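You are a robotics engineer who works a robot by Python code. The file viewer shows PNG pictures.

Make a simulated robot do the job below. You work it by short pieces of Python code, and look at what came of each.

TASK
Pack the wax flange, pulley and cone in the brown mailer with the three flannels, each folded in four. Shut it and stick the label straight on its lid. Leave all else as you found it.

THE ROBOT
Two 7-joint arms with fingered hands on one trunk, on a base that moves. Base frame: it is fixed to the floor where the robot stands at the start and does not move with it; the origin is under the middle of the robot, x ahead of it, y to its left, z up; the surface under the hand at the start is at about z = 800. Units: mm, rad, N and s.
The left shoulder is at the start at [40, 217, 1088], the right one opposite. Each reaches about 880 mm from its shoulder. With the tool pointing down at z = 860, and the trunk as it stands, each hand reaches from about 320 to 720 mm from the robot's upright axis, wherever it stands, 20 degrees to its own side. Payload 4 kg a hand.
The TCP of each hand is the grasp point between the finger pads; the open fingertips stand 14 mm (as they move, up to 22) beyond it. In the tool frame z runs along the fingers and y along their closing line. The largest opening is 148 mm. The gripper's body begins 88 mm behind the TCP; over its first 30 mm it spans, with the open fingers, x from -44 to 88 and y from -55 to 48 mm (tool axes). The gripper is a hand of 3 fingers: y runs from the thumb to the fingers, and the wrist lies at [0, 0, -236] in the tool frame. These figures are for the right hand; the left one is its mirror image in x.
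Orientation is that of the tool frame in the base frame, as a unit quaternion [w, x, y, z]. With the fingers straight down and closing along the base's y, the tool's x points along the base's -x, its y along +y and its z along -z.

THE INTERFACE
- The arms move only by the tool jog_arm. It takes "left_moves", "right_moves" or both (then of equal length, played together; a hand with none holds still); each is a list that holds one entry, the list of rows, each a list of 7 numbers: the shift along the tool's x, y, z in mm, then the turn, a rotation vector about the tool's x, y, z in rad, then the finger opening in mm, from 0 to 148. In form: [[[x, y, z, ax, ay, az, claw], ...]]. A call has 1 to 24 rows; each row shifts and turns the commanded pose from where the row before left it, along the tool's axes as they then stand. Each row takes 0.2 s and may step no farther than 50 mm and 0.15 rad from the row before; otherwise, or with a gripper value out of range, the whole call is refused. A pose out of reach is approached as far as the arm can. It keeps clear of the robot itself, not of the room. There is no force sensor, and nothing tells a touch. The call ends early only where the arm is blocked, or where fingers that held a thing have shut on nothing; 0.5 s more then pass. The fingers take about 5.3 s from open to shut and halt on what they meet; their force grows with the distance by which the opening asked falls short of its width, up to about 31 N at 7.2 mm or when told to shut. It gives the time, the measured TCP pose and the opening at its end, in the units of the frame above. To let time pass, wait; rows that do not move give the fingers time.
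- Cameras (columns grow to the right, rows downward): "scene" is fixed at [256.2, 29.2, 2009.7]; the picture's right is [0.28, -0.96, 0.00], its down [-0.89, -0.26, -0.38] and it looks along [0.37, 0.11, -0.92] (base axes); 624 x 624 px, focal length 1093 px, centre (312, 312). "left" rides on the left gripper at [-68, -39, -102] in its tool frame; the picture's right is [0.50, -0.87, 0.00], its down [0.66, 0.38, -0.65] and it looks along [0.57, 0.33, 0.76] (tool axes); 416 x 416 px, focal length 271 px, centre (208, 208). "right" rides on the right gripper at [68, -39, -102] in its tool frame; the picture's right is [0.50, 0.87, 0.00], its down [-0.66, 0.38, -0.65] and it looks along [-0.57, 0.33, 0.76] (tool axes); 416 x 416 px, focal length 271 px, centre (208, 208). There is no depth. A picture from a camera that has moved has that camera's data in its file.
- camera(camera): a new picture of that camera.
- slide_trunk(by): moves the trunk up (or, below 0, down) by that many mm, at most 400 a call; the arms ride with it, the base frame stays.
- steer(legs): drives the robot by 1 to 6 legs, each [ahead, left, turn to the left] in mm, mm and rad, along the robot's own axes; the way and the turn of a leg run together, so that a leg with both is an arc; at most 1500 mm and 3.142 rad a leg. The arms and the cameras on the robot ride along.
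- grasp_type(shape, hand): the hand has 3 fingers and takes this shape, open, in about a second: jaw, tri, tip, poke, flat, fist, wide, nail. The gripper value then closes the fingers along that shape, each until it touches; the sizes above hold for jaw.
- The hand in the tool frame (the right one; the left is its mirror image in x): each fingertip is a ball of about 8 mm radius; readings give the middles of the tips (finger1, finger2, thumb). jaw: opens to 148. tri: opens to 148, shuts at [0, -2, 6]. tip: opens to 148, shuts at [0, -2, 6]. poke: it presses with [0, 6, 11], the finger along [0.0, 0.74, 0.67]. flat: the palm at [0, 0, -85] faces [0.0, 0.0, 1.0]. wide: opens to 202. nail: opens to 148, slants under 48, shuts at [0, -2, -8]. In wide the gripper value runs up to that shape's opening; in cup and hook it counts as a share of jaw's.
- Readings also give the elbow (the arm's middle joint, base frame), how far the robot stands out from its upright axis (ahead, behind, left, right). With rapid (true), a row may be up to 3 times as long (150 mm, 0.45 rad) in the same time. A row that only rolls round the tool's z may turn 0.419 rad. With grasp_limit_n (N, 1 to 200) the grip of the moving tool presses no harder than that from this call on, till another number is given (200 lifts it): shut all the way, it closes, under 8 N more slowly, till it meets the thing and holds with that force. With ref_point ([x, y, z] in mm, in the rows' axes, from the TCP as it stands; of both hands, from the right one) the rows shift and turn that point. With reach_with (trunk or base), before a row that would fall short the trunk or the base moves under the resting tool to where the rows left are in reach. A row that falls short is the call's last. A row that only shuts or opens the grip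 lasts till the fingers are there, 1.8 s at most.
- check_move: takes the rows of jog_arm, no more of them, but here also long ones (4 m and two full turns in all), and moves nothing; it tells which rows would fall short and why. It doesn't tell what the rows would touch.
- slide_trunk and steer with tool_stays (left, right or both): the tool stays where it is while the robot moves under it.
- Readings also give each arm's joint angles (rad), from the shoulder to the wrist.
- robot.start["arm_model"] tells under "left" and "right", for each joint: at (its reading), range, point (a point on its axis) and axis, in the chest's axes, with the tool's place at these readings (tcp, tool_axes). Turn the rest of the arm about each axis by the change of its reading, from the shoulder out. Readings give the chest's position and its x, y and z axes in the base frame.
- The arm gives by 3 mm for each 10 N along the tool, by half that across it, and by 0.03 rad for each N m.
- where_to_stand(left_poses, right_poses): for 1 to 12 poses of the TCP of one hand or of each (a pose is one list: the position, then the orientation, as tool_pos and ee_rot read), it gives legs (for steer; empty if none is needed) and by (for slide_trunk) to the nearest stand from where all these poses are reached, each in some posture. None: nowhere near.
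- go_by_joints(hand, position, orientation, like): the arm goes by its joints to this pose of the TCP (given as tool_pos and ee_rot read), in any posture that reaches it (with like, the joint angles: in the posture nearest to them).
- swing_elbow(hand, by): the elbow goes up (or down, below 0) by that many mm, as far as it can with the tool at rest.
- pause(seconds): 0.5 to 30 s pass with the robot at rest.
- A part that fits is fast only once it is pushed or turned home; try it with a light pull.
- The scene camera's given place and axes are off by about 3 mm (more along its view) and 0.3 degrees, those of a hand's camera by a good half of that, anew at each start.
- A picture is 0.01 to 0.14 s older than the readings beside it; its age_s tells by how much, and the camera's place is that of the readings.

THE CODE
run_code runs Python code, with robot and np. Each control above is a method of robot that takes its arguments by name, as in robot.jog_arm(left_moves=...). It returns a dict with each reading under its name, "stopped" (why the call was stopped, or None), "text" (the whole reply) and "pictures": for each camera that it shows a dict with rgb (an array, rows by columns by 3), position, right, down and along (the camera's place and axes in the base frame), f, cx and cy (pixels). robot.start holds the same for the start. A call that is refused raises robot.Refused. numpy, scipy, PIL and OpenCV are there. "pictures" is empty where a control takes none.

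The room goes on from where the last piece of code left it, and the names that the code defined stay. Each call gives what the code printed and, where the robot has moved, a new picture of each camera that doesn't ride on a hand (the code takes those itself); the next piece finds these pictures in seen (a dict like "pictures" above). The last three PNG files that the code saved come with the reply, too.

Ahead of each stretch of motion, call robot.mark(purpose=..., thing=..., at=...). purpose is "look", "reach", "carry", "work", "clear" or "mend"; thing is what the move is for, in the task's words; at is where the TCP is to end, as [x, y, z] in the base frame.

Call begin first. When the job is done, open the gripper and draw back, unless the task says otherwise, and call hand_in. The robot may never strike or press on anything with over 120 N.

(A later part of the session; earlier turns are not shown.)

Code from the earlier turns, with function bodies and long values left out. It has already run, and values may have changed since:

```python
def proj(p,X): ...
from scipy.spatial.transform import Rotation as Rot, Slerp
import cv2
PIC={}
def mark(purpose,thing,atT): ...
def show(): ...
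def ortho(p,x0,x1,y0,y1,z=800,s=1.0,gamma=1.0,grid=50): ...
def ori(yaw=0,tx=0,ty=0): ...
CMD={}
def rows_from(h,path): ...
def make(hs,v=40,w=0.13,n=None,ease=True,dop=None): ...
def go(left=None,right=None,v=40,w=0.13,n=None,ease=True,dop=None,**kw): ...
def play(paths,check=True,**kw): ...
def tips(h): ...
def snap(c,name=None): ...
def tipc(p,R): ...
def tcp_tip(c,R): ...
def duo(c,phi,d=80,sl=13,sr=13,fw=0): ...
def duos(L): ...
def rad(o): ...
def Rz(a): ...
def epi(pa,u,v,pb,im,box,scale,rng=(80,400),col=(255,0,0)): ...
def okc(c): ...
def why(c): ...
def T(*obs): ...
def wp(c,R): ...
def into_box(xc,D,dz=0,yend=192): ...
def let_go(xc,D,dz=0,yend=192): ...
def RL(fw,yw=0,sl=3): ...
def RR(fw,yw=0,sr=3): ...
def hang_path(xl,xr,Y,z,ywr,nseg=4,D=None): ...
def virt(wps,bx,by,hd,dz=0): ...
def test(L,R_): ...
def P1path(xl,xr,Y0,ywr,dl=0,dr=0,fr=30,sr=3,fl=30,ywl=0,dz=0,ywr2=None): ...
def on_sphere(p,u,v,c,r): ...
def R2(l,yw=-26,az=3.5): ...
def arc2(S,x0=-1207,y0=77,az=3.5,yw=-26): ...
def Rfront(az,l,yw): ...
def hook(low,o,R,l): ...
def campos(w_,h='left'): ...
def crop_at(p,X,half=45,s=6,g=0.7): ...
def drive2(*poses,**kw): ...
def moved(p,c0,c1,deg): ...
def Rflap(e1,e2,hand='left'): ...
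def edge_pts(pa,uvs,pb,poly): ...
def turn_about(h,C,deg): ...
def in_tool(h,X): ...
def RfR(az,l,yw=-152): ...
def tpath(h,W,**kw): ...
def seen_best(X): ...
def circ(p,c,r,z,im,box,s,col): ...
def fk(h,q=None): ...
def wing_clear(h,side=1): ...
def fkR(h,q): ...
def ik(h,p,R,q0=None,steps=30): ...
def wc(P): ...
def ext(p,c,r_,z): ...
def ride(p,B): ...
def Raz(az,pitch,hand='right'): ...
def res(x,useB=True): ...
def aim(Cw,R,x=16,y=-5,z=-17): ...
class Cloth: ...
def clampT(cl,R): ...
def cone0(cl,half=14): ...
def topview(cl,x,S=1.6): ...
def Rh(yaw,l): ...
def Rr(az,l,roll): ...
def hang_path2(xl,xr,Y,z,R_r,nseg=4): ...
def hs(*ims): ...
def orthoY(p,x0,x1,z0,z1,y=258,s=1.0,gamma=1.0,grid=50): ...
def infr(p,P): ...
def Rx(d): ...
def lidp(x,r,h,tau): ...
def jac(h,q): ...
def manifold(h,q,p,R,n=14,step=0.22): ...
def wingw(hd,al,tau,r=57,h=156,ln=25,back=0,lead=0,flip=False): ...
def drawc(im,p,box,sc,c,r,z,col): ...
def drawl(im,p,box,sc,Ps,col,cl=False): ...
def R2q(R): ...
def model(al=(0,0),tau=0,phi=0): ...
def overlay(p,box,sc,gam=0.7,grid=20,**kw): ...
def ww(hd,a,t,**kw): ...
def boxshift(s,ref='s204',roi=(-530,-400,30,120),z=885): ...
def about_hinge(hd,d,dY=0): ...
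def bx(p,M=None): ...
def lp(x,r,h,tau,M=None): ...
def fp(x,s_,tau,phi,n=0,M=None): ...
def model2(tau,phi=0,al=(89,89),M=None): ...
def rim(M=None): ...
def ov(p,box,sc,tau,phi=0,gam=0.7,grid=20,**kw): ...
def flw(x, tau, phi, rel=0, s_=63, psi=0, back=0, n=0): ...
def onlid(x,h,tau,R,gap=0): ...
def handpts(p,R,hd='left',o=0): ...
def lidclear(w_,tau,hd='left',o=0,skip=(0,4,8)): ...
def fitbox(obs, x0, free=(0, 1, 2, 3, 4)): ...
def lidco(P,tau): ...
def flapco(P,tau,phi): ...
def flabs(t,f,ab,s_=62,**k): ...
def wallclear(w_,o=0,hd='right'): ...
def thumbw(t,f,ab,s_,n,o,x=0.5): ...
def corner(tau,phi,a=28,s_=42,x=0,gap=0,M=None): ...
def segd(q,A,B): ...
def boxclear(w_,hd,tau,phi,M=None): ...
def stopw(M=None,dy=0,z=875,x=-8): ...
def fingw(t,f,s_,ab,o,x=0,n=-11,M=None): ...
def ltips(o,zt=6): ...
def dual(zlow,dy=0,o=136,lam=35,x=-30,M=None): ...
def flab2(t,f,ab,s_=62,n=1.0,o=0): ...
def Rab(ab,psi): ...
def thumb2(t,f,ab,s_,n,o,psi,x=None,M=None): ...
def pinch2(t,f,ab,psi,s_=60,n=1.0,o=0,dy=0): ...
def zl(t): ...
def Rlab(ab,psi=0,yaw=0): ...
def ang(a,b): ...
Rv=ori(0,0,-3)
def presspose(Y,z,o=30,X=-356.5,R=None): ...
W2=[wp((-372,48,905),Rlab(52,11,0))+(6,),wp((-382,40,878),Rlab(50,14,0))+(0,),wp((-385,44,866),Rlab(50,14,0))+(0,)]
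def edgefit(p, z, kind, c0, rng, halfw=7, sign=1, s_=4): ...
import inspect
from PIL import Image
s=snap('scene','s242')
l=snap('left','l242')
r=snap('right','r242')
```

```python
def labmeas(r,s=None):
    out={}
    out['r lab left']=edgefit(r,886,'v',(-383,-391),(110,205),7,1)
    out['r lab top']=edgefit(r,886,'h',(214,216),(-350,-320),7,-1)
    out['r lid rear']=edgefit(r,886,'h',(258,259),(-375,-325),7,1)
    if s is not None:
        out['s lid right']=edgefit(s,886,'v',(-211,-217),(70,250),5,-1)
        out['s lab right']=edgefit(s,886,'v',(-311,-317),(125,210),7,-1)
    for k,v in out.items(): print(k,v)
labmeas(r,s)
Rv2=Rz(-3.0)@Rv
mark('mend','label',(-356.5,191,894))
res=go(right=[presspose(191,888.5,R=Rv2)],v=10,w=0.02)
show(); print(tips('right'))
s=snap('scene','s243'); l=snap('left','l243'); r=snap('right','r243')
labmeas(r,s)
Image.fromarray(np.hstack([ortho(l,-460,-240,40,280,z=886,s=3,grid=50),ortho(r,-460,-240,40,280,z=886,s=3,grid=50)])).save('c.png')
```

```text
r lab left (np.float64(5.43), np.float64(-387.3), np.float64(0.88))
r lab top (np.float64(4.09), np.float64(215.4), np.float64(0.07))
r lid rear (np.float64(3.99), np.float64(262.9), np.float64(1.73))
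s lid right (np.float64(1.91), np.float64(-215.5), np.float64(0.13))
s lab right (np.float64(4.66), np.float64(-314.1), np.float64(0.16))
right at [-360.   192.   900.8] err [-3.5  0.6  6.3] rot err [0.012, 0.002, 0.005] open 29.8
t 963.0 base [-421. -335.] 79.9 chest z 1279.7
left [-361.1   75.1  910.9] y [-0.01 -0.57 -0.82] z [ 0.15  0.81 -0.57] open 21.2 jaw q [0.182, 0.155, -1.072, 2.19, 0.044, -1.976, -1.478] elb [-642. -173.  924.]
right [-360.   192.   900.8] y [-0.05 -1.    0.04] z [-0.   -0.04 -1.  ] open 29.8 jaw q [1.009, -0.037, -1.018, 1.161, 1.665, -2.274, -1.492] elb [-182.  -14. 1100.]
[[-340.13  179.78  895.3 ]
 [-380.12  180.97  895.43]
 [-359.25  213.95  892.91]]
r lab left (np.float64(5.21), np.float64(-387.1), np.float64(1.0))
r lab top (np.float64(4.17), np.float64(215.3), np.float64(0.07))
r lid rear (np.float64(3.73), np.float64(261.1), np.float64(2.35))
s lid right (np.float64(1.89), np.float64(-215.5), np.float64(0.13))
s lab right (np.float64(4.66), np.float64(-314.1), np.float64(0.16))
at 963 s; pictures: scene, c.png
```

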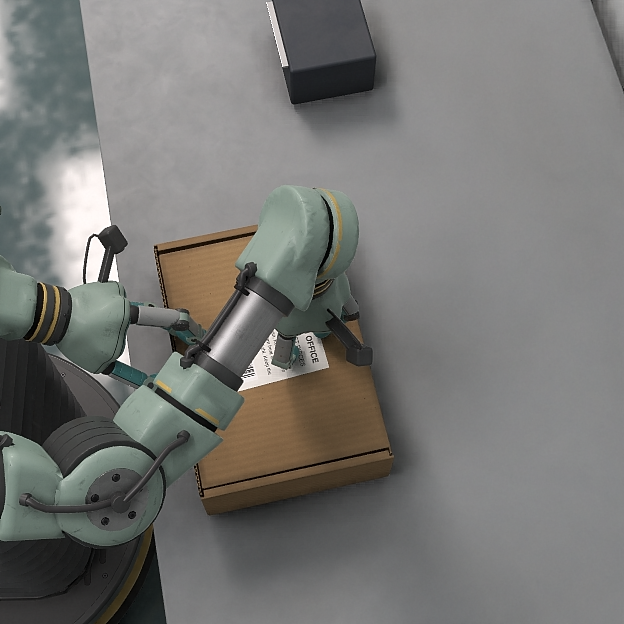

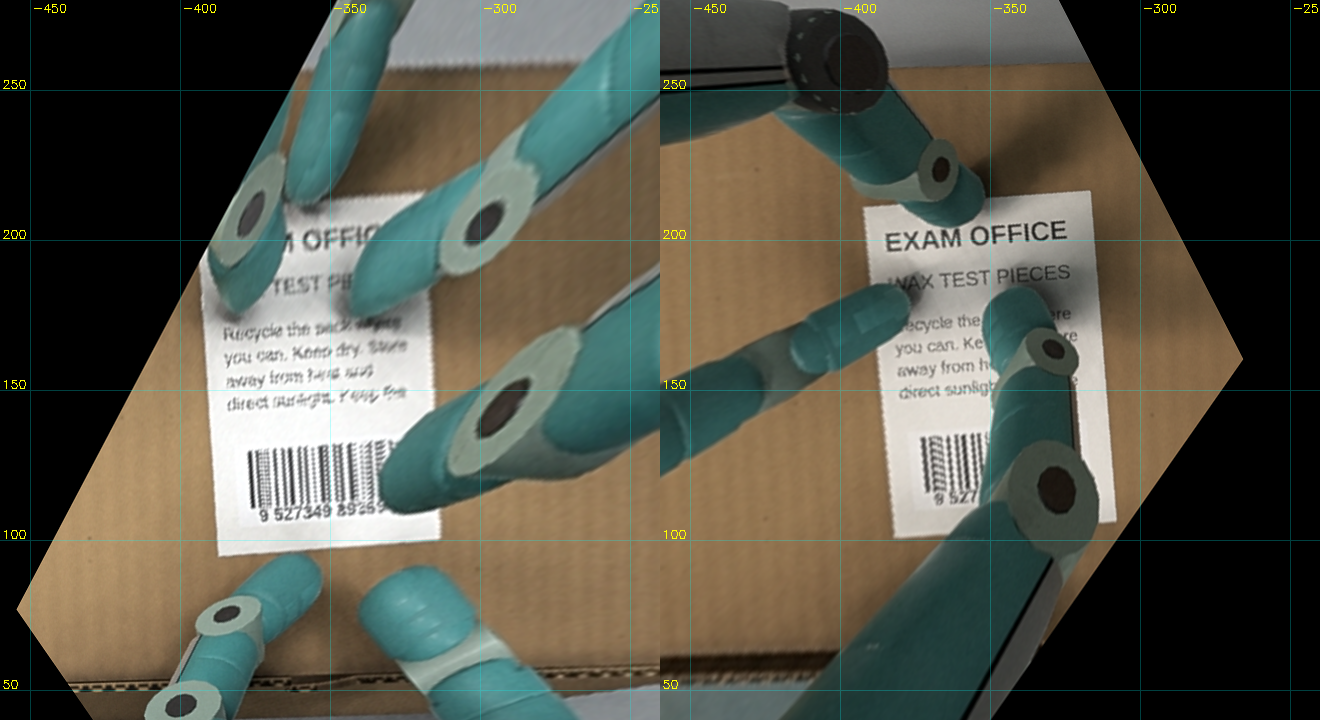

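```python
for w_ in W2: print(np.round(w_[0],1),np.round(w_[1][:,1],2),np.round(w_[1][:,2],2),w_[2] if len(w_)>2 else None)
print(CMD['left'][0],CMD['left'][2],CMD['right'][0])
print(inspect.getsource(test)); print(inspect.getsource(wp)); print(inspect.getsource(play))
print(edgefit(s,885,'h',(50.5,53),(-490,-430),6,1), edgefit(s,885,'h',(50.5,53),(-490,-430),6,-1))
Image.fromarray(ortho(s,-530,-330,0,120,z=885,s=5,grid=20)).save('a.png')
```

```text
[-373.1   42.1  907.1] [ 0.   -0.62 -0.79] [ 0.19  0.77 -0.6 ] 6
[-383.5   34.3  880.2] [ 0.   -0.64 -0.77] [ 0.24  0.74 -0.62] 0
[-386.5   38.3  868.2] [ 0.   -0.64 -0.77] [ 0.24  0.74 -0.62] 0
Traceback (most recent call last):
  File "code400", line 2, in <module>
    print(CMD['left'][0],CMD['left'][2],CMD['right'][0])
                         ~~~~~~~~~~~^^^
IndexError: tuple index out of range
at 963 s; pictures: none, as the robot has not moved
```

```python
print(CMD['left'][0],CMD['right'][0])
print(edgefit(s,885,'h',(50.5,53),(-490,-430),6,1), edgefit(s,885,'h',(50.5,53),(-490,-430),6,-1))
Image.fromarray(ortho(s,-530,-330,0,120,z=885,s=5,grid=20)).save('a.png')
```

```text
[-360.91   74.    911.77] [-356.48  191.31  894.49]
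(np.float64(1.59), np.float64(54.0), np.float64(0.17)) (np.float64(2.5), np.float64(50.1), np.float64(1.24))
at 963 s; pictures: a.png
```

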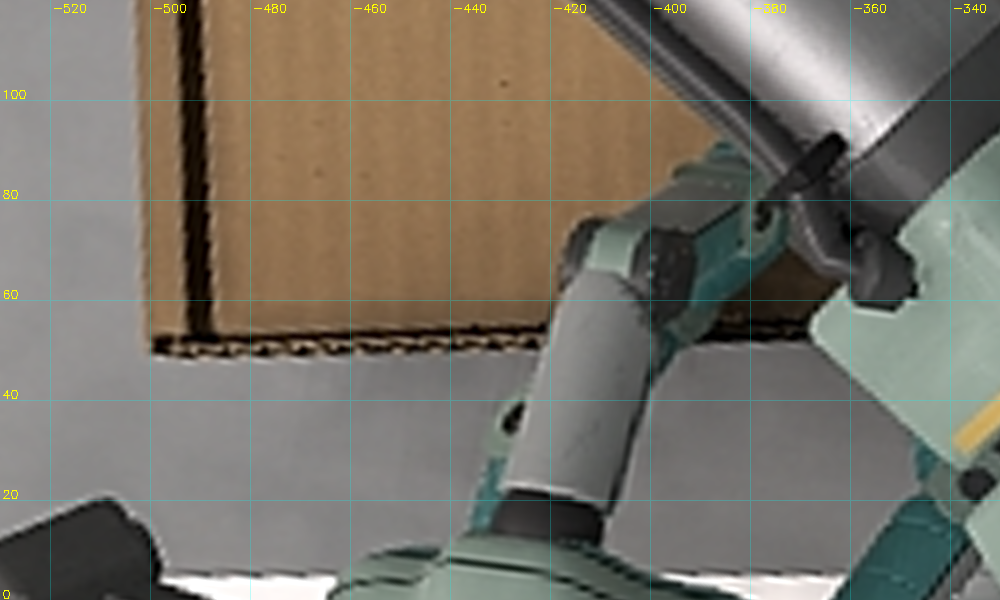

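```python
Rw=Rz(4.0)@ori(0,0,8)
def wipepose(X,Y,z,R=None):
    R=Rw if R is None else R
    return (np.array([X,Y,z])-R@np.array([0,11.5,6.]),R,30)
Rmid=Slerp([0,1],Rot.from_matrix(np.array([Rv2,Rw])))([0.15,0.7]).as_matrix()
WL=[(np.array([-371,38,910.]),W2[0][1],8),(np.array([-383,28,884.]),W2[1][1],0),(np.array([-386.5,32.5,866.]),W2[2][1],0)]
WR=[wipepose(-358,180.5,902,Rmid[0]),wipepose(-355,196,904,Rmid[1]),wipepose(-353.6,204,900)]
print(test(WL,WR+[]))
print(test(None,WR+[wipepose(-353.6,203,890),wipepose(-346.3,113,890)]))
A=handpts(WL[-1][0],WL[-1][1],'left',0); e=wipepose(-346.3,113,890); B=handpts(e[0],e[1],'right',30)
print('min clearance',min(np.linalg.norm(a-b)-ra-rb for a,ra in A for b,rb in B))
print('left max Y below rim',max(a[1]+ra for a,ra in A if a[2]-ra<886))
```

```text
(True, [])
(True, [])
min clearance 21.73638809747419
left max Y below rim 53.864152499046334
at 963 s; pictures: scene
```

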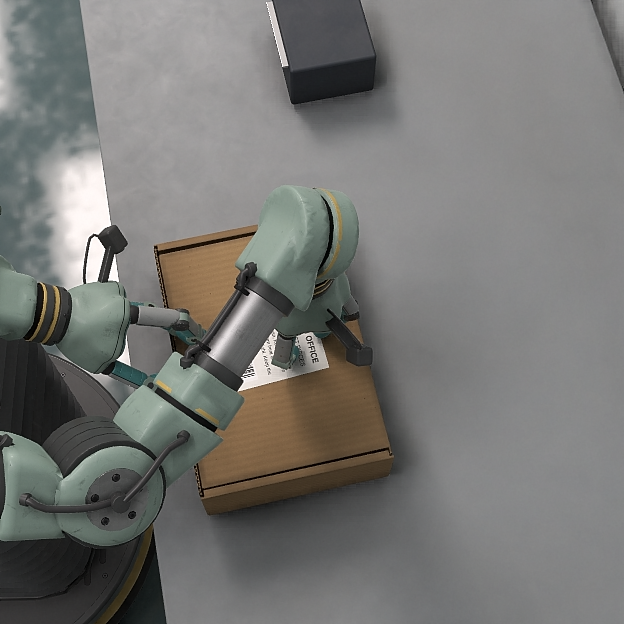

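```python
WL[-1]=(np.array([-386.5,31,866.]),W2[2][1],0)
mark('reach','label',WR[-1][0])
res=go(left=WL,right=WR,v=14,w=0.06)
show(); print(tips('left'),tips('right'))
s=snap('scene','s244'); l=snap('left','l244'); r=snap('right','r244')
labmeas(r,s)
Image.fromarray(np.hstack([cv2.resize(np.asarray(l['rgb']),None,fx=1.8,fy=1.8,interpolation=cv2.INTER_CUBIC),cv2.resize(np.asarray(r['rgb']),None,fx=1.8,fy=1.8,interpolation=cv2.INTER_CUBIC)])).save('b.png')
Image.fromarray(np.hstack([ortho(s,-460,-240,40,280,z=886,s=3,grid=50),ortho(r,-460,-240,40,280,z=886,s=3,grid=50)])).save('c.png')
```

```text
left at [-385.8   32.4  865.5] err [ 0.7  1.4 -0.5] rot err [-0.003, 0.002, 0.002] open 0.0
right at [-354.7  213.9  906.4] err [-0.3 -0.7 -1.1] rot err [-0.005, -0.005, 0.001] open 29.8
t 965.9 base [-421. -335.] 79.9 chest z 1279.6
left [-385.8   32.4  865.5] y [-0.   -0.65 -0.76] z [ 0.24  0.74 -0.63] open 0.0 jaw q [0.093, 0.312, -1.119, 2.248, 0.038, -1.813, -1.428] elb [-703. -197.  927.]
right [-354.7  213.9  906.4] y [ 0.07 -0.99 -0.13] z [-0.01  0.13 -0.99] open 29.8 jaw q [0.965, 0.003, -0.995, 1.299, 1.47, -2.185, -1.648] elb [-169.  -23. 1086.]
[[-391.08   35.76  857.79]
 [-378.17   33.56  858.85]
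 [-385.13   41.06  868.1 ]] [[-333.57  205.23  899.17]
 [-373.42  201.69  898.91]
 [-356.59  236.82  902.44]]
r lab left (np.float64(4.6), np.float64(-387.0), np.float64(0.77))
r lab top (np.float64(4.23), np.float64(215.6), np.float64(0.07))
r lid rear (np.float64(4.7), np.float64(261.6), np.float64(1.78))
s lid right (np.float64(1.89), np.float64(-215.5), np.float64(0.1))
s lab right (np.float64(4.63), np.float64(-314.1), np.float64(0.15))
at 966 s; pictures: scene, b.png, c.png
```

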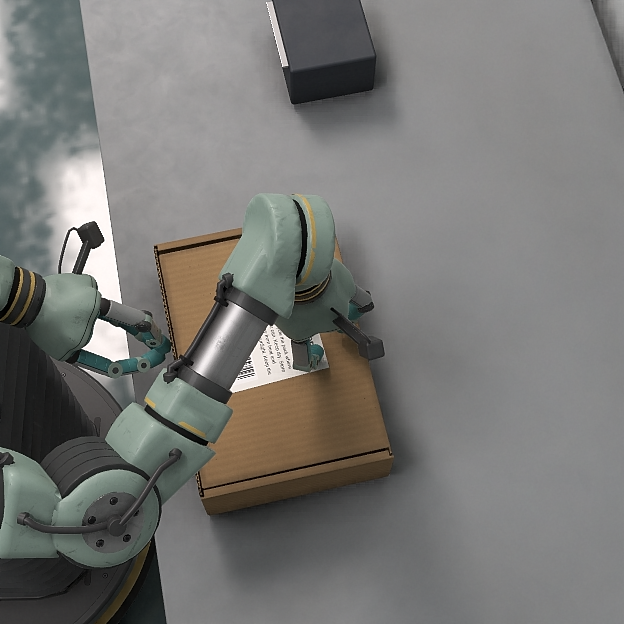

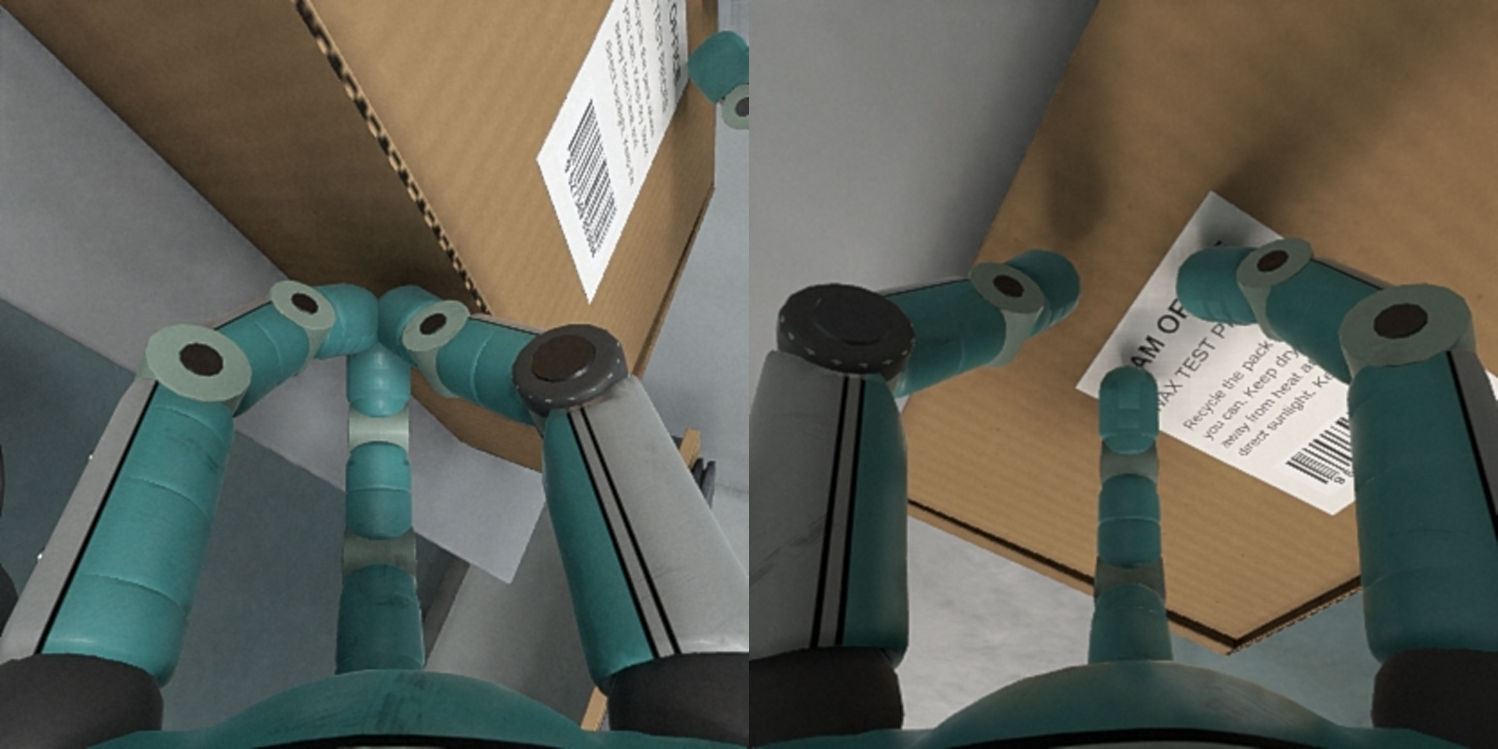

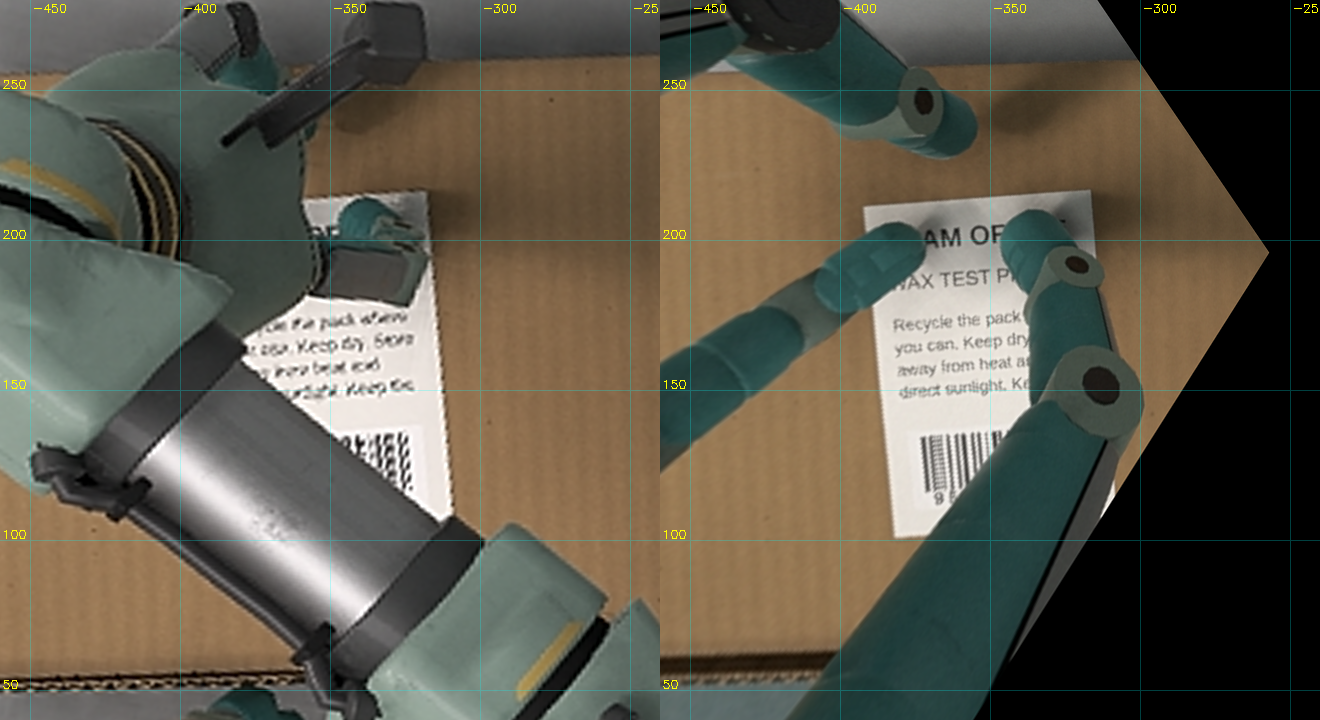

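```python
mark('work','label',wipepose(-346.3,113,890)[0])
res=go(right=[wipepose(-353.6,203,890),wipepose(-351.6,178,890)],v=9,w=0.06)
show(); print(tips('left'),tips('right'))
s=snap('scene','s245'); l=snap('left','l245'); r=snap('right','r245')
labmeas(r,s)
Image.fromarray(np.hstack([ortho(s,-460,-240,40,280,z=886,s=3,grid=50),ortho(r,-460,-240,40,280,z=886,s=3,grid=50)])).save('c.png')
```

```text
right at [-353.3  189.1  900.6] err [-1.   0.6  3.1] rot err [0.001, -0.004, 0.002] open 29.6
t 967.4 base [-421. -335.] 79.9 chest z 1279.6
left [-386.5   31.9  865.4] y [-0.   -0.65 -0.76] z [ 0.24  0.74 -0.63] open 0.0 jaw q [0.091, 0.314, -1.119, 2.248, 0.038, -1.812, -1.428] elb [-703. -197.  927.]
right [-353.3  189.1  900.6] y [ 0.07 -0.99 -0.14] z [-0.01  0.14 -0.99] open 29.6 jaw q [0.923, 0.051, -1.025, 1.429, 1.503, -2.227, -1.553] elb [-154.  -33. 1072.]
[[-391.76   35.32  857.69]
 [-378.85   33.12  858.75]
 [-385.8    40.62  868.  ]] [[-333.81  180.13  893.25]
 [-370.37  179.62  894.62]
 [-355.26  212.1   896.79]]
r lab left (np.float64(5.33), np.float64(-387.3), np.float64(0.84))
r lab top (np.float64(8.41), np.float64(215.0), np.float64(1.1))
r lid rear (np.float64(1.88), np.float64(258.7), np.float64(0.09))
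s lid right (np.float64(1.89), np.float64(-215.5), np.float64(0.13))
s lab right (np.float64(4.66), np.float64(-314.1), np.float64(0.18))
at 967 s; pictures: scene, c.png
```

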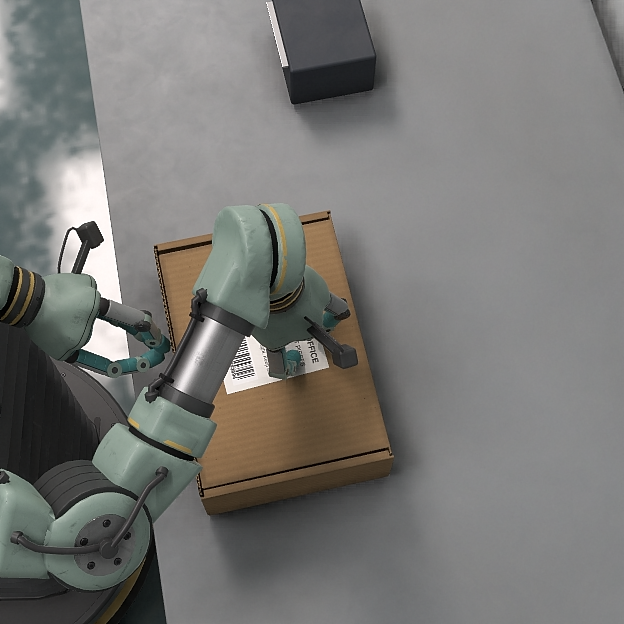

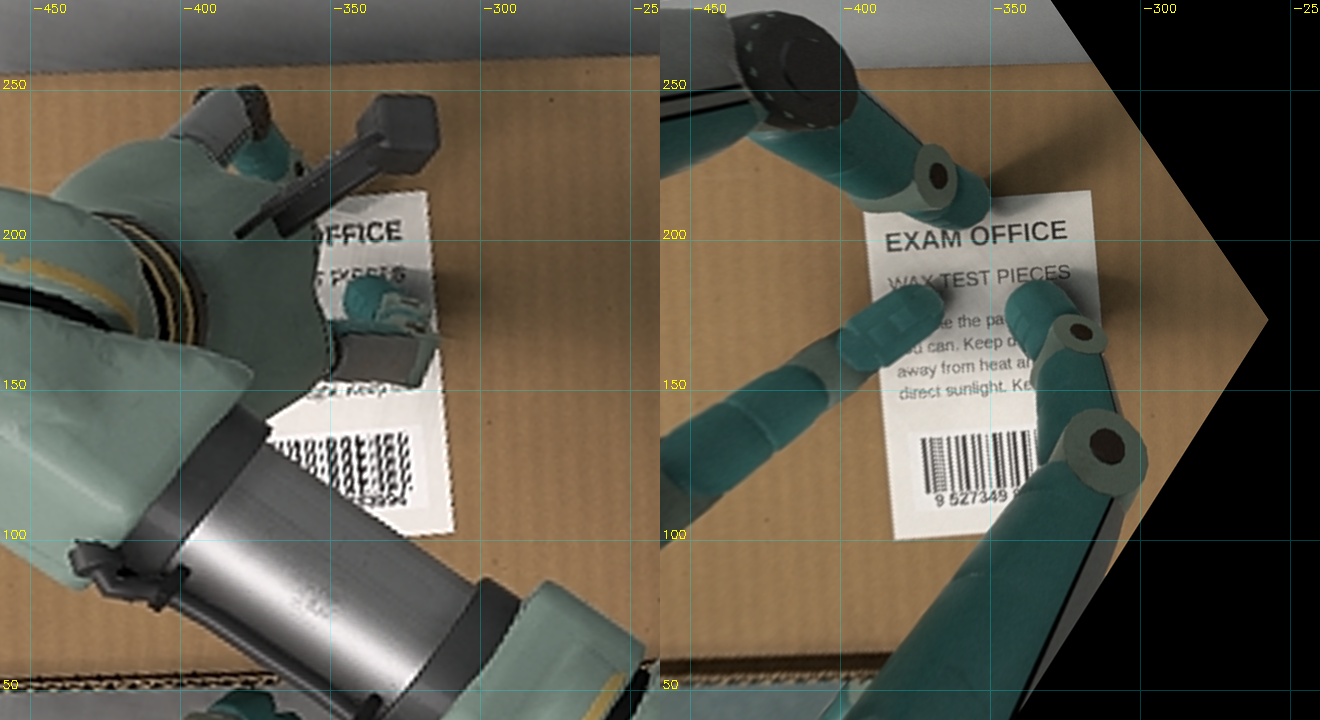

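```python
res=go(right=[wipepose(-349.3,150,889),wipepose(-346.3,113,888.5)],v=10,w=0.06)
show(); print(tips('left'),tips('right'))
s=snap('scene','s246'); l=snap('left','l246'); r=snap('right','r246')
labmeas(r,s)
Image.fromarray(np.hstack([cv2.resize(np.asarray(l['rgb']),None,fx=1.8,fy=1.8,interpolation=cv2.INTER_CUBIC),cv2.resize(np.asarray(r['rgb']),None,fx=1.8,fy=1.8,interpolation=cv2.INTER_CUBIC)])).save('b.png')
Image.fromarray(np.hstack([ortho(s,-460,-240,40,280,z=886,s=3,grid=50),ortho(r,-460,-240,40,280,z=886,s=3,grid=50)])).save('c.png')
```

```text
right at [-347.3  125.2  900.4] err [-0.2  1.7  4.4] rot err [0.003, -0.002, -0.001] open 29.2
t 969.3 base [-421. -335.] 79.9 chest z 1279.8
left [-386.5   32.   865.4] y [-0.   -0.65 -0.76] z [ 0.24  0.74 -0.63] open 0.0 jaw q [0.093, 0.314, -1.119, 2.248, 0.038, -1.812, -1.426] elb [-703. -197.  928.]
right [-347.3  125.2  900.4] y [ 0.07 -0.99 -0.14] z [-0.01  0.14 -0.99] open 29.2 jaw q [0.874, 0.159, -1.108, 1.728, 1.637, -2.347, -1.278] elb [-118.  -53. 1057.]
[[-391.71   35.4   857.69]
 [-378.8    33.21  858.75]
 [-385.76   40.71  868.  ]] [[-326.65  115.81  892.53]
 [-366.49  113.51  892.71]
 [-349.16  148.18  896.64]]
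r lab left (np.float64(6.14), np.float64(-387.5), np.float64(2.61))
r lab top (np.float64(4.17), np.float64(214.2), np.float64(0.98))
r lid rear (np.float64(1.15), np.float64(252.1), np.float64(0.0))
s lid right (np.float64(1.9), np.float64(-215.6), np.float64(0.11))
s lab right (np.float64(4.96), np.float64(-313.0), np.float64(2.37))
at 969 s; pictures: scene, b.png, c.png
```

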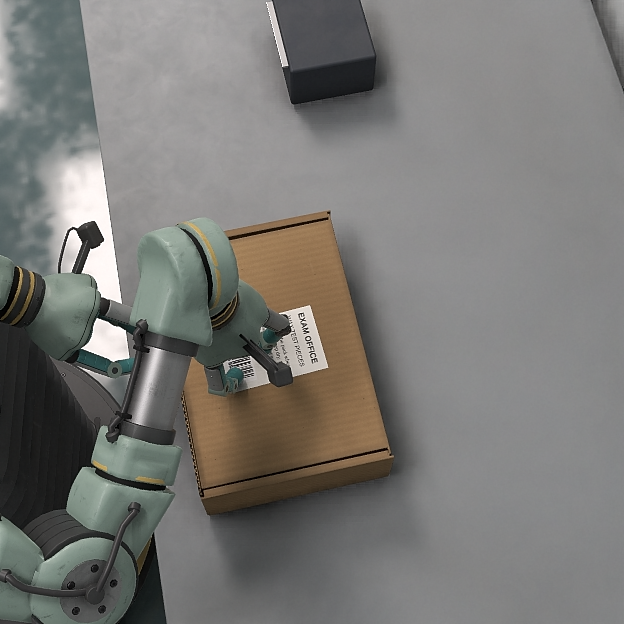

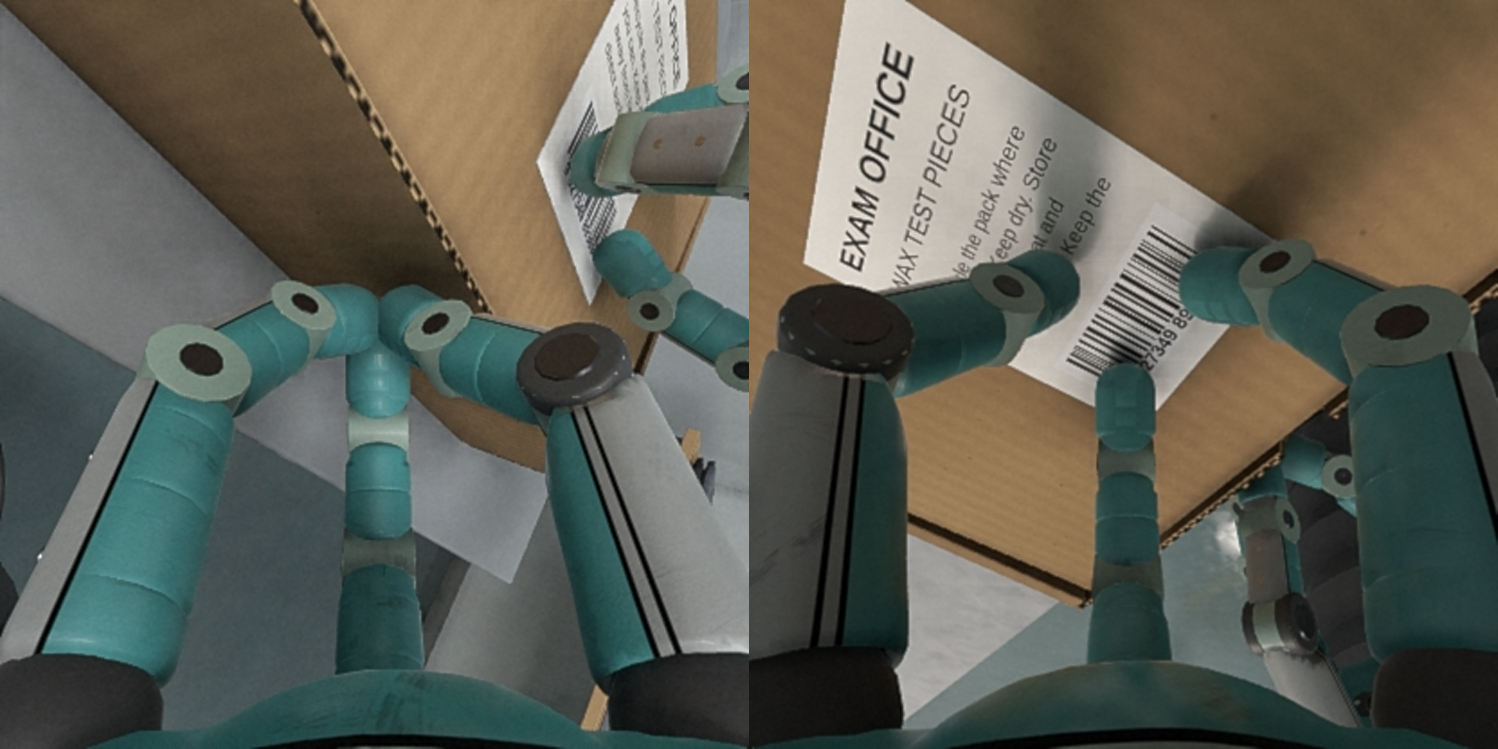

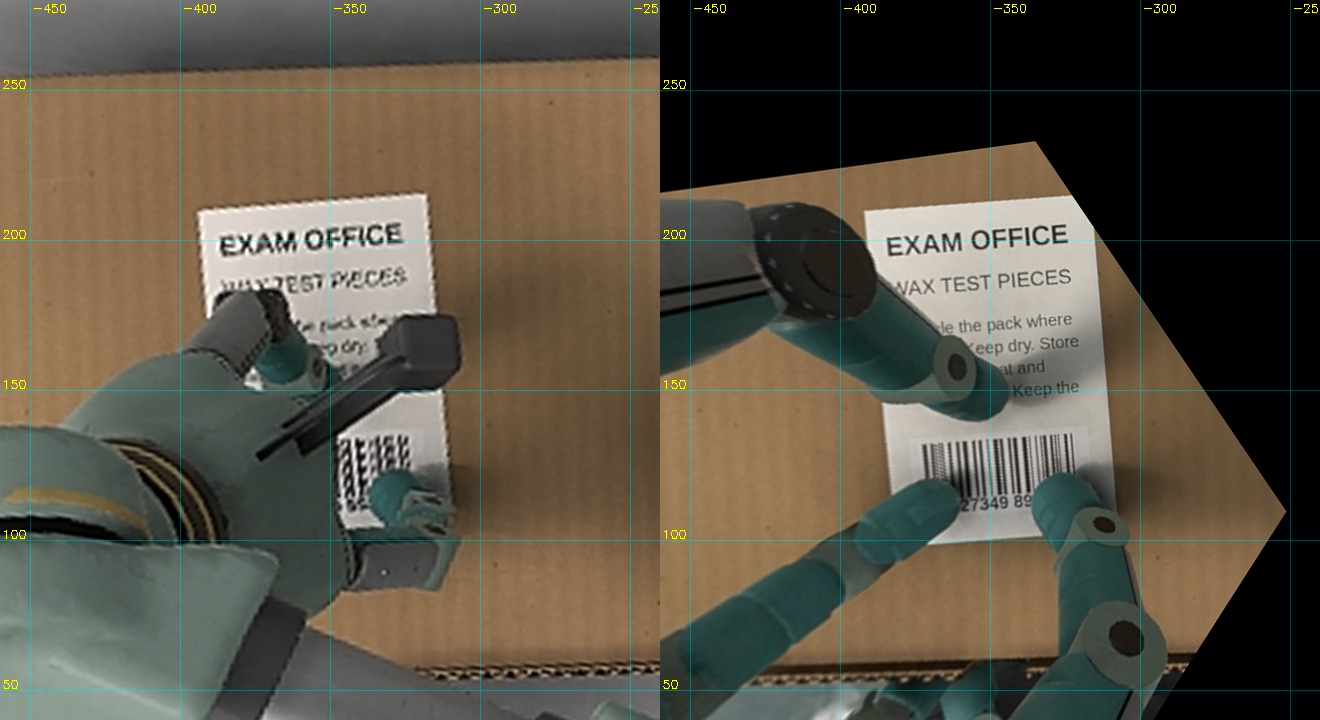

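```python
RL=CMD['left'][1]
WL=[(np.array([-402,18,880.]),RL,8),(np.array([-470,10,950.]),Rz(-6)@RL,50),(np.array([-560,20,1010.]),Rz(-12)@RL,100)]
WR=[(np.array([-345,123,925.]),Rw,40),(np.array([-270,85,985.]),Rz(4)@ori(0,0,14),68),(np.array([-170,30,1020.]),Rz(4)@ori(0,0,20),100)]
print(test(WL,WR))
P=make({'left':WL,'right':WR},v=25,w=0.1,dop=5.5)
print(len(P['left']))
def boxdist(q):
    lo=np.array([-507,50,800.]); hi=np.array([-203,263,887.]); return np.linalg.norm(np.maximum(0,np.maximum(lo-q,q-hi)))
for (pl,Rl,ol),(pr,Rr,orr) in zip(P['left'],P['right']):
    A=handpts(pl,Rl,'left',ol); B=handpts(pr,Rr,'right',orr)
    print(np.round(pl),round(ol),np.round(pr),round(orr),'box L %.0f R %.0f'%(min(boxdist(a)-ra for a,ra in A),min(boxdist(a)-ra for a,ra in B)),'hands %.0f'%min(np.linalg.norm(a-b)-ra-rb for a,ra in A for b,rb in B),'low L %.0f'%min(a[2]-ra for a,ra in A))
```

```text
(False, [('left ', 'row 2, 3 (row 2: joint 4 at its end (1 is at the shoulder); short by 4')])
19
[-393.   25.  871.] 3 [-347.  123.  909.] 34 box L 7 R 6 hands 30 low L 852
[-400.   19.  878.] 7 [-345.  123.  922.] 38 box L 12 R 19 hands 36 low L 858
[-407.   17.  885.] 11 [-343.  122.  932.] 42 box L 13 R 29 hands 40 low L 864
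[-415.   15.  894.] 17 [-338.  120.  941.] 46 box L 17 R 38 hands 43 low L 872
[-424.   13.  903.] 22 [-329.  116.  950.] 49 box L 25 R 47 hands 50 low L 880
[-433.   12.  913.] 28 [-318.  110.  959.] 53 box L 30 R 55 hands 61 low L 889
[-443.   11.  924.] 34 [-305.  103.  967.] 57 box L 34 R 63 hands 76 low L 899
[-453.   10.  934.] 40 [-292.   96.  974.] 61 box L 40 R 69 hands 93 low L 908
[-463.   10.  944.] 46 [-278.   89.  981.] 65 box L 46 R 76 hands 112 low L 917
[-474.   10.  953.] 52 [-266.   83.  987.] 69 box L 51 R 81 hands 129 low L 924
[-484.   10.  961.] 58 [-254.   77.  993.] 73 box L 56 R 86 hands 142 low L 931
[-495.   11.  969.] 64 [-243.   70.  998.] 77 box L 64 R 91 hands 157 low L 937
[-505.   12.  977.] 70 [-231.   64. 1003.] 81 box L 72 R 96 hands 174 low L 943
[-516.   13.  984.] 76 [-220.   58. 1007.] 85 box L 82 R 101 hands 191 low L 949
[-526.   14.  990.] 81 [-208.   52. 1011.] 88 box L 92 R 105 hands 208 low L 954
[-535.   15.  996.] 87 [-198.   46. 1014.] 91 box L 102 R 109 hands 225 low L 959
[-544.   17. 1002.] 92 [-188.   40. 1017.] 95 box L 108 R 113 hands 241 low L 963
[-552.   18. 1006.] 96 [-178.   35. 1019.] 97 box L 112 R 116 hands 256 low L 966
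[-560.   20. 1010.] 100 [-170.   30. 1020.] 100 box L 115 R 119 hands 271 low L 969
at 969 s; pictures: scene
```

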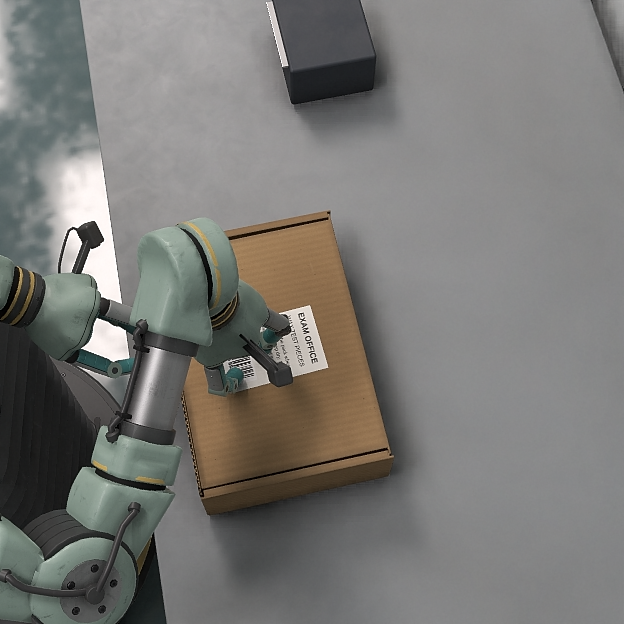

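```python
cands={}
for nm,(p2,R2,p3,R3) in {
 'a':((-490,10,900),Rz(-4)@Rx(-6)@RL,(-620,20,940),Rz(-8)@Rx(-14)@RL),
 'b':((-490,10,900),RL,(-620,20,930),RL),
 'c':((-490,12,900),Rz(5)@Rx(-8)@RL,(-630,30,950),Rz(12)@Rx(-20)@RL)}.items():
    W=[(np.array([-408,20,874.]),RL,8),(np.array(p2,float),R2,45),(np.array(p3,float),R3,100)]
    cands[nm]=W; print(nm,np.round(R3[:,2],2),test(W,WR))
    P=make({'left':W,'right':WR},v=25,w=0.1,dop=5.5)
    print(len(P['left']),[round(min(boxdist(a)-ra for a,ra in handpts(pl,Rl,'left',ol))) for pl,Rl,ol in P['left']],min(min(a[2]-ra for a,ra in handpts(pl,Rl,'left',ol)) for pl,Rl,ol in P['left']))
```

```text
a [ 0.32  0.53 -0.78] (False, [('left ', 'row 2, 3 (row 2: joint 4 at its end (1 is at the shoulder); short by 2')])
19 [6, 10, 11, 11, 13, 15, 18, 21, 26, 30, 36, 46, 56, 60, 66, 73, 80, 87, 93] 849.6712877547741
b [ 0.24  0.74 -0.62] (False, [('left ', 'row 2, 3 (row 2: joint 4 at its end (1 is at the shoulder); short by 1')])
19 [6, 10, 11, 12, 13, 16, 20, 24, 29, 33, 40, 47, 48, 51, 56, 61, 67, 73, 79] 849.6712877547741
c [ 0.14  0.52 -0.84] (False, [('left ', 'row 2, 3 (row 2: joint 4 at its end (1 is at the shoulder); short by 2')])
19 [6, 10, 11, 11, 11, 13, 16, 19, 24, 29, 38, 44, 46, 50, 56, 63, 71, 79, 87] 849.6712877547741
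at 969 s; pictures: scene
```

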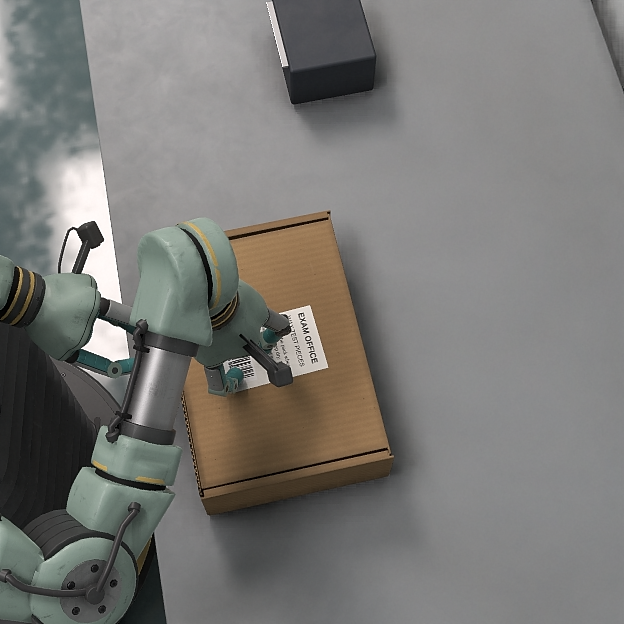

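```python
for nm,(p2,R2,p3,R3) in {
 'd':((-485,8,872),Rx(14)@RL,(-610,0,885),Rz(-6)@Rx(27)@RL),
 'e':((-485,10,866),Rx(10)@RL,(-610,5,870),Rz(-10)@Rx(20)@RL)}.items():
    W=[(np.array([-408,20,868.]),Rx(2)@RL,8),(np.array(p2,float),R2,45),(np.array(p3,float),R3,100)]
    cands[nm]=W; print(nm,np.round(R3[:,2],2),test(W,WR))
    P=make({'left':W,'right':WR},v=25,w=0.1,dop=5.5)
    print(len(P['left']),[round(min(boxdist(a)-ra for a,ra in handpts(pl,Rl,'left',ol))) for pl,Rl,ol in P['left']],min(min(a[2]-ra for a,ra in handpts(pl,Rl,'left',ol)) for pl,Rl,ol in P['left']))
    c=robot.check_move(left_moves=[rows_from('left',P['left'])],right_moves=[rows_from('right',P['right'])]); print(okc(c))
```

```text
d [ 0.34  0.91 -0.22] (False, [('left ', "row 2, 3 (row 2: the arm would meet the robot's body; short by 60.0 mm")])
19 [6, 10, 11, 13, 13, 14, 15, 16, 18, 20, 24, 31, 42, 53, 57, 62, 68, 74, 79] 840.6686618084111
False
e [ 0.4   0.86 -0.33] (False, [('left ', "row 2, 3 (row 2: the arm would meet the robot's body; short by 49.0 mm")])
19 [6, 10, 11, 12, 12, 12, 12, 12, 12, 13, 14, 21, 32, 43, 55, 63, 69, 75, 81] 828.5968798178505
False
at 969 s; pictures: scene
```

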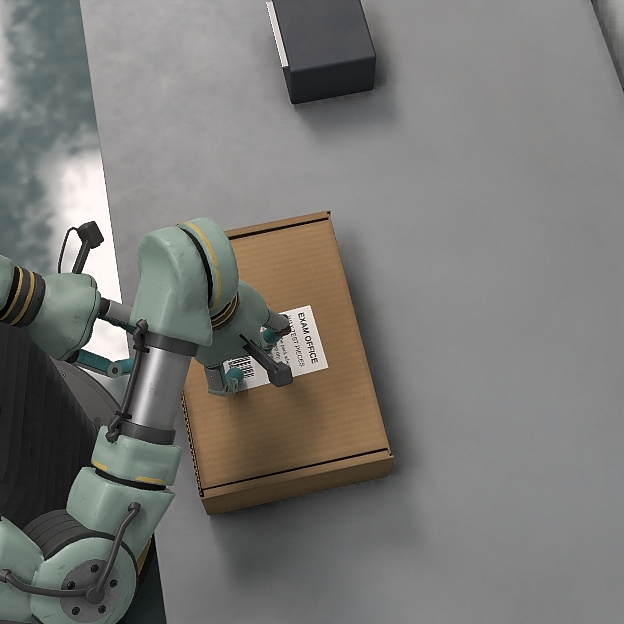

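```python
for nm,(p2,R2,p3,R3) in {
 'f':((-505,14,864),Rx(-4)@RL,(-645,40,885),Rx(-10)@RL),
 'g':((-505,12,864),Rx(-7)@RL,(-650,30,880),Rz(-6)@Rx(-16)@RL)}.items():
    W=[(np.array([-408,20,866.]),Rx(-1)@RL,5),(np.array(p2,float),R2,32),(np.array(p3,float),R3,90)]
    cands[nm]=W; print(nm,np.round(R3[:,2],2),test(W,WR))
    P=make({'left':W,'right':WR},v=25,w=0.1,dop=5.5)
    print(len(P['left']),[round(min(boxdist(a)-ra for a,ra in handpts(pl,Rl,'left',ol))) for pl,Rl,ol in P['left']],min(min(a[2]-ra for a,ra in handpts(pl,Rl,'left',ol)) for pl,Rl,ol in P['left']))
    print([round(min(boxdist(a)-ra for a,ra in handpts(pl,Rl,'right',ol))) for pl,Rl,ol in P['right']])
    c=robot.check_move(left_moves=[rows_from('left',P['left'])],right_moves=[rows_from('right',P['right'])]); print(okc(c))
```

```text
f [ 0.24  0.62 -0.74] (True, [])
18 [6, 9, 11, 11, 11, 10, 9, 8, 19, 35, 46, 53, 61, 68, 75, 81, 86, 91] 838.1759004997825
[6, 18, 30, 43, 56, 68, 77, 83, 88, 93, 98, 103, 107, 111, 114, 116, 118, 119]
True
g [ 0.3   0.51 -0.8 ] (True, [])
18 [6, 9, 11, 11, 12, 11, 10, 9, 20, 35, 50, 60, 69, 78, 86, 93, 99, 104] 837.7605772100139
[6, 18, 30, 43, 56, 68, 77, 83, 88, 93, 98, 103, 107, 111, 114, 116, 118, 119]
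True
at 969 s; pictures: scene
```

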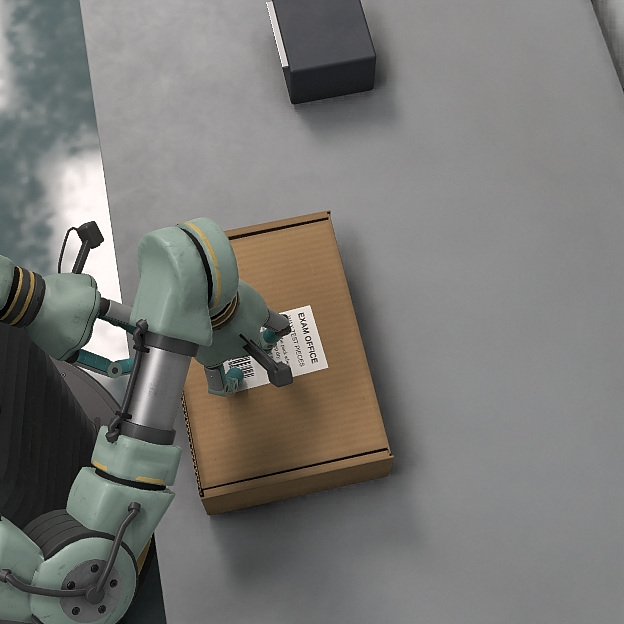

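```python
WL=[(np.array([-406,18,866.]),Rx(-2)@RL,5),(np.array([-505,8,864.]),Rx(-8)@RL,30),(np.array([-655,25,882.]),Rz(-6)@Rx(-16)@RL,90)]
P=make({'left':WL,'right':WR},v=25,w=0.1,dop=5.5)
c=robot.check_move(left_moves=[rows_from('left',P['left'])],right_moves=[rows_from('right',P['right'])])
print(okc(c),[round(min(boxdist(a)-ra for a,ra in handpts(pl,Rl,'left',ol))) for pl,Rl,ol in P['left']])
if not okc(c): WL=cands['g']
mark('clear','mailer',WR[-1][0])
res=go(left=WL,right=WR,v=25,w=0.1,dop=5.5)
show()
s=snap('scene','s247'); l=snap('left','l247'); r=snap('right','r247')
print('lid right',edgefit(s,886,'v',(-211,-217),(70,250),5,-1))
print('lid rear',edgefit(s,886,'h',(255,262),(-480,-240),6,-1))
print('lab right',edgefit(s,886,'v',(-309,-317),(108,210),6,-1))
print('lab left',edgefit(s,886,'v',(-385,-393),(104,205),6,1))
print('lab top',edgefit(s,886,'h',(211,215),(-388,-322),6,-1))
print('lab bottom',edgefit(s,886,'h',(97,102),(-380,-314),6,1))
Image.fromarray(ortho(s,-530,-180,20,300,z=886,s=3,grid=0)).save('a.png')
Image.fromarray(np.hstack([cv2.resize(np.asarray(l['rgb']),None,fx=1.8,fy=1.8,interpolation=cv2.INTER_CUBIC),cv2.resize(np.asarray(r['rgb']),None,fx=1.8,fy=1.8,interpolation=cv2.INTER_CUBIC)])).save('b.png')
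Image.fromarray(np.hstack([np.asarray(robot.start['pictures']['scene']['rgb']),np.asarray(s['rgb'])])).save('c.png')
```

```text
False [6, 10, 12, 13, 14, 14, 13, 14, 25, 40, 55, 67, 76, 85, 93, 100, 106, 111]
left at [-649.5   31.5  879.7] err [ 0.5  1.5 -0.3] rot err [0.003, 0.001, 0.002] open 88.6
right at [-170.8   29.4 1020.6] err [-0.8 -0.6  0.6] rot err [-0.001, -0.002, 0.004] open 99.6
t 973.5 base [-421. -335.] 79.9 chest z 1279.4
left [-649.5   31.5  879.7] y [-0.09 -0.82 -0.56] z [ 0.3   0.52 -0.8 ] open 88.6 jaw q [0.007, 1.332, -0.89, 2.468, 0.398, -1.049, -1.436] elb [-966. -176. 1171.]
right [-170.8   29.4 1020.6] y [ 0.07 -0.94 -0.34] z [-0.02  0.34 -0.94] open 99.6 jaw q [0.965, 0.782, -0.965, 2.464, 1.948, -2.367, -1.107] elb [  78. -140. 1137.]
lid right (np.float64(2.46), np.float64(-215.2), np.float64(0.77))
lid rear (np.float64(1.83), np.float64(257.0), np.float64(0.23))
lab right (np.float64(4.65), np.float64(-313.5), np.float64(0.18))
lab left (np.float64(4.77), np.float64(-389.5), np.float64(0.19))
lab top (np.float64(4.32), np.float64(213.0), np.float64(0.16))
lab bottom (np.float64(4.4), np.float64(98.9), np.float64(0.17))
at 974 s; pictures: scene, a.png, b.png, c.png
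```

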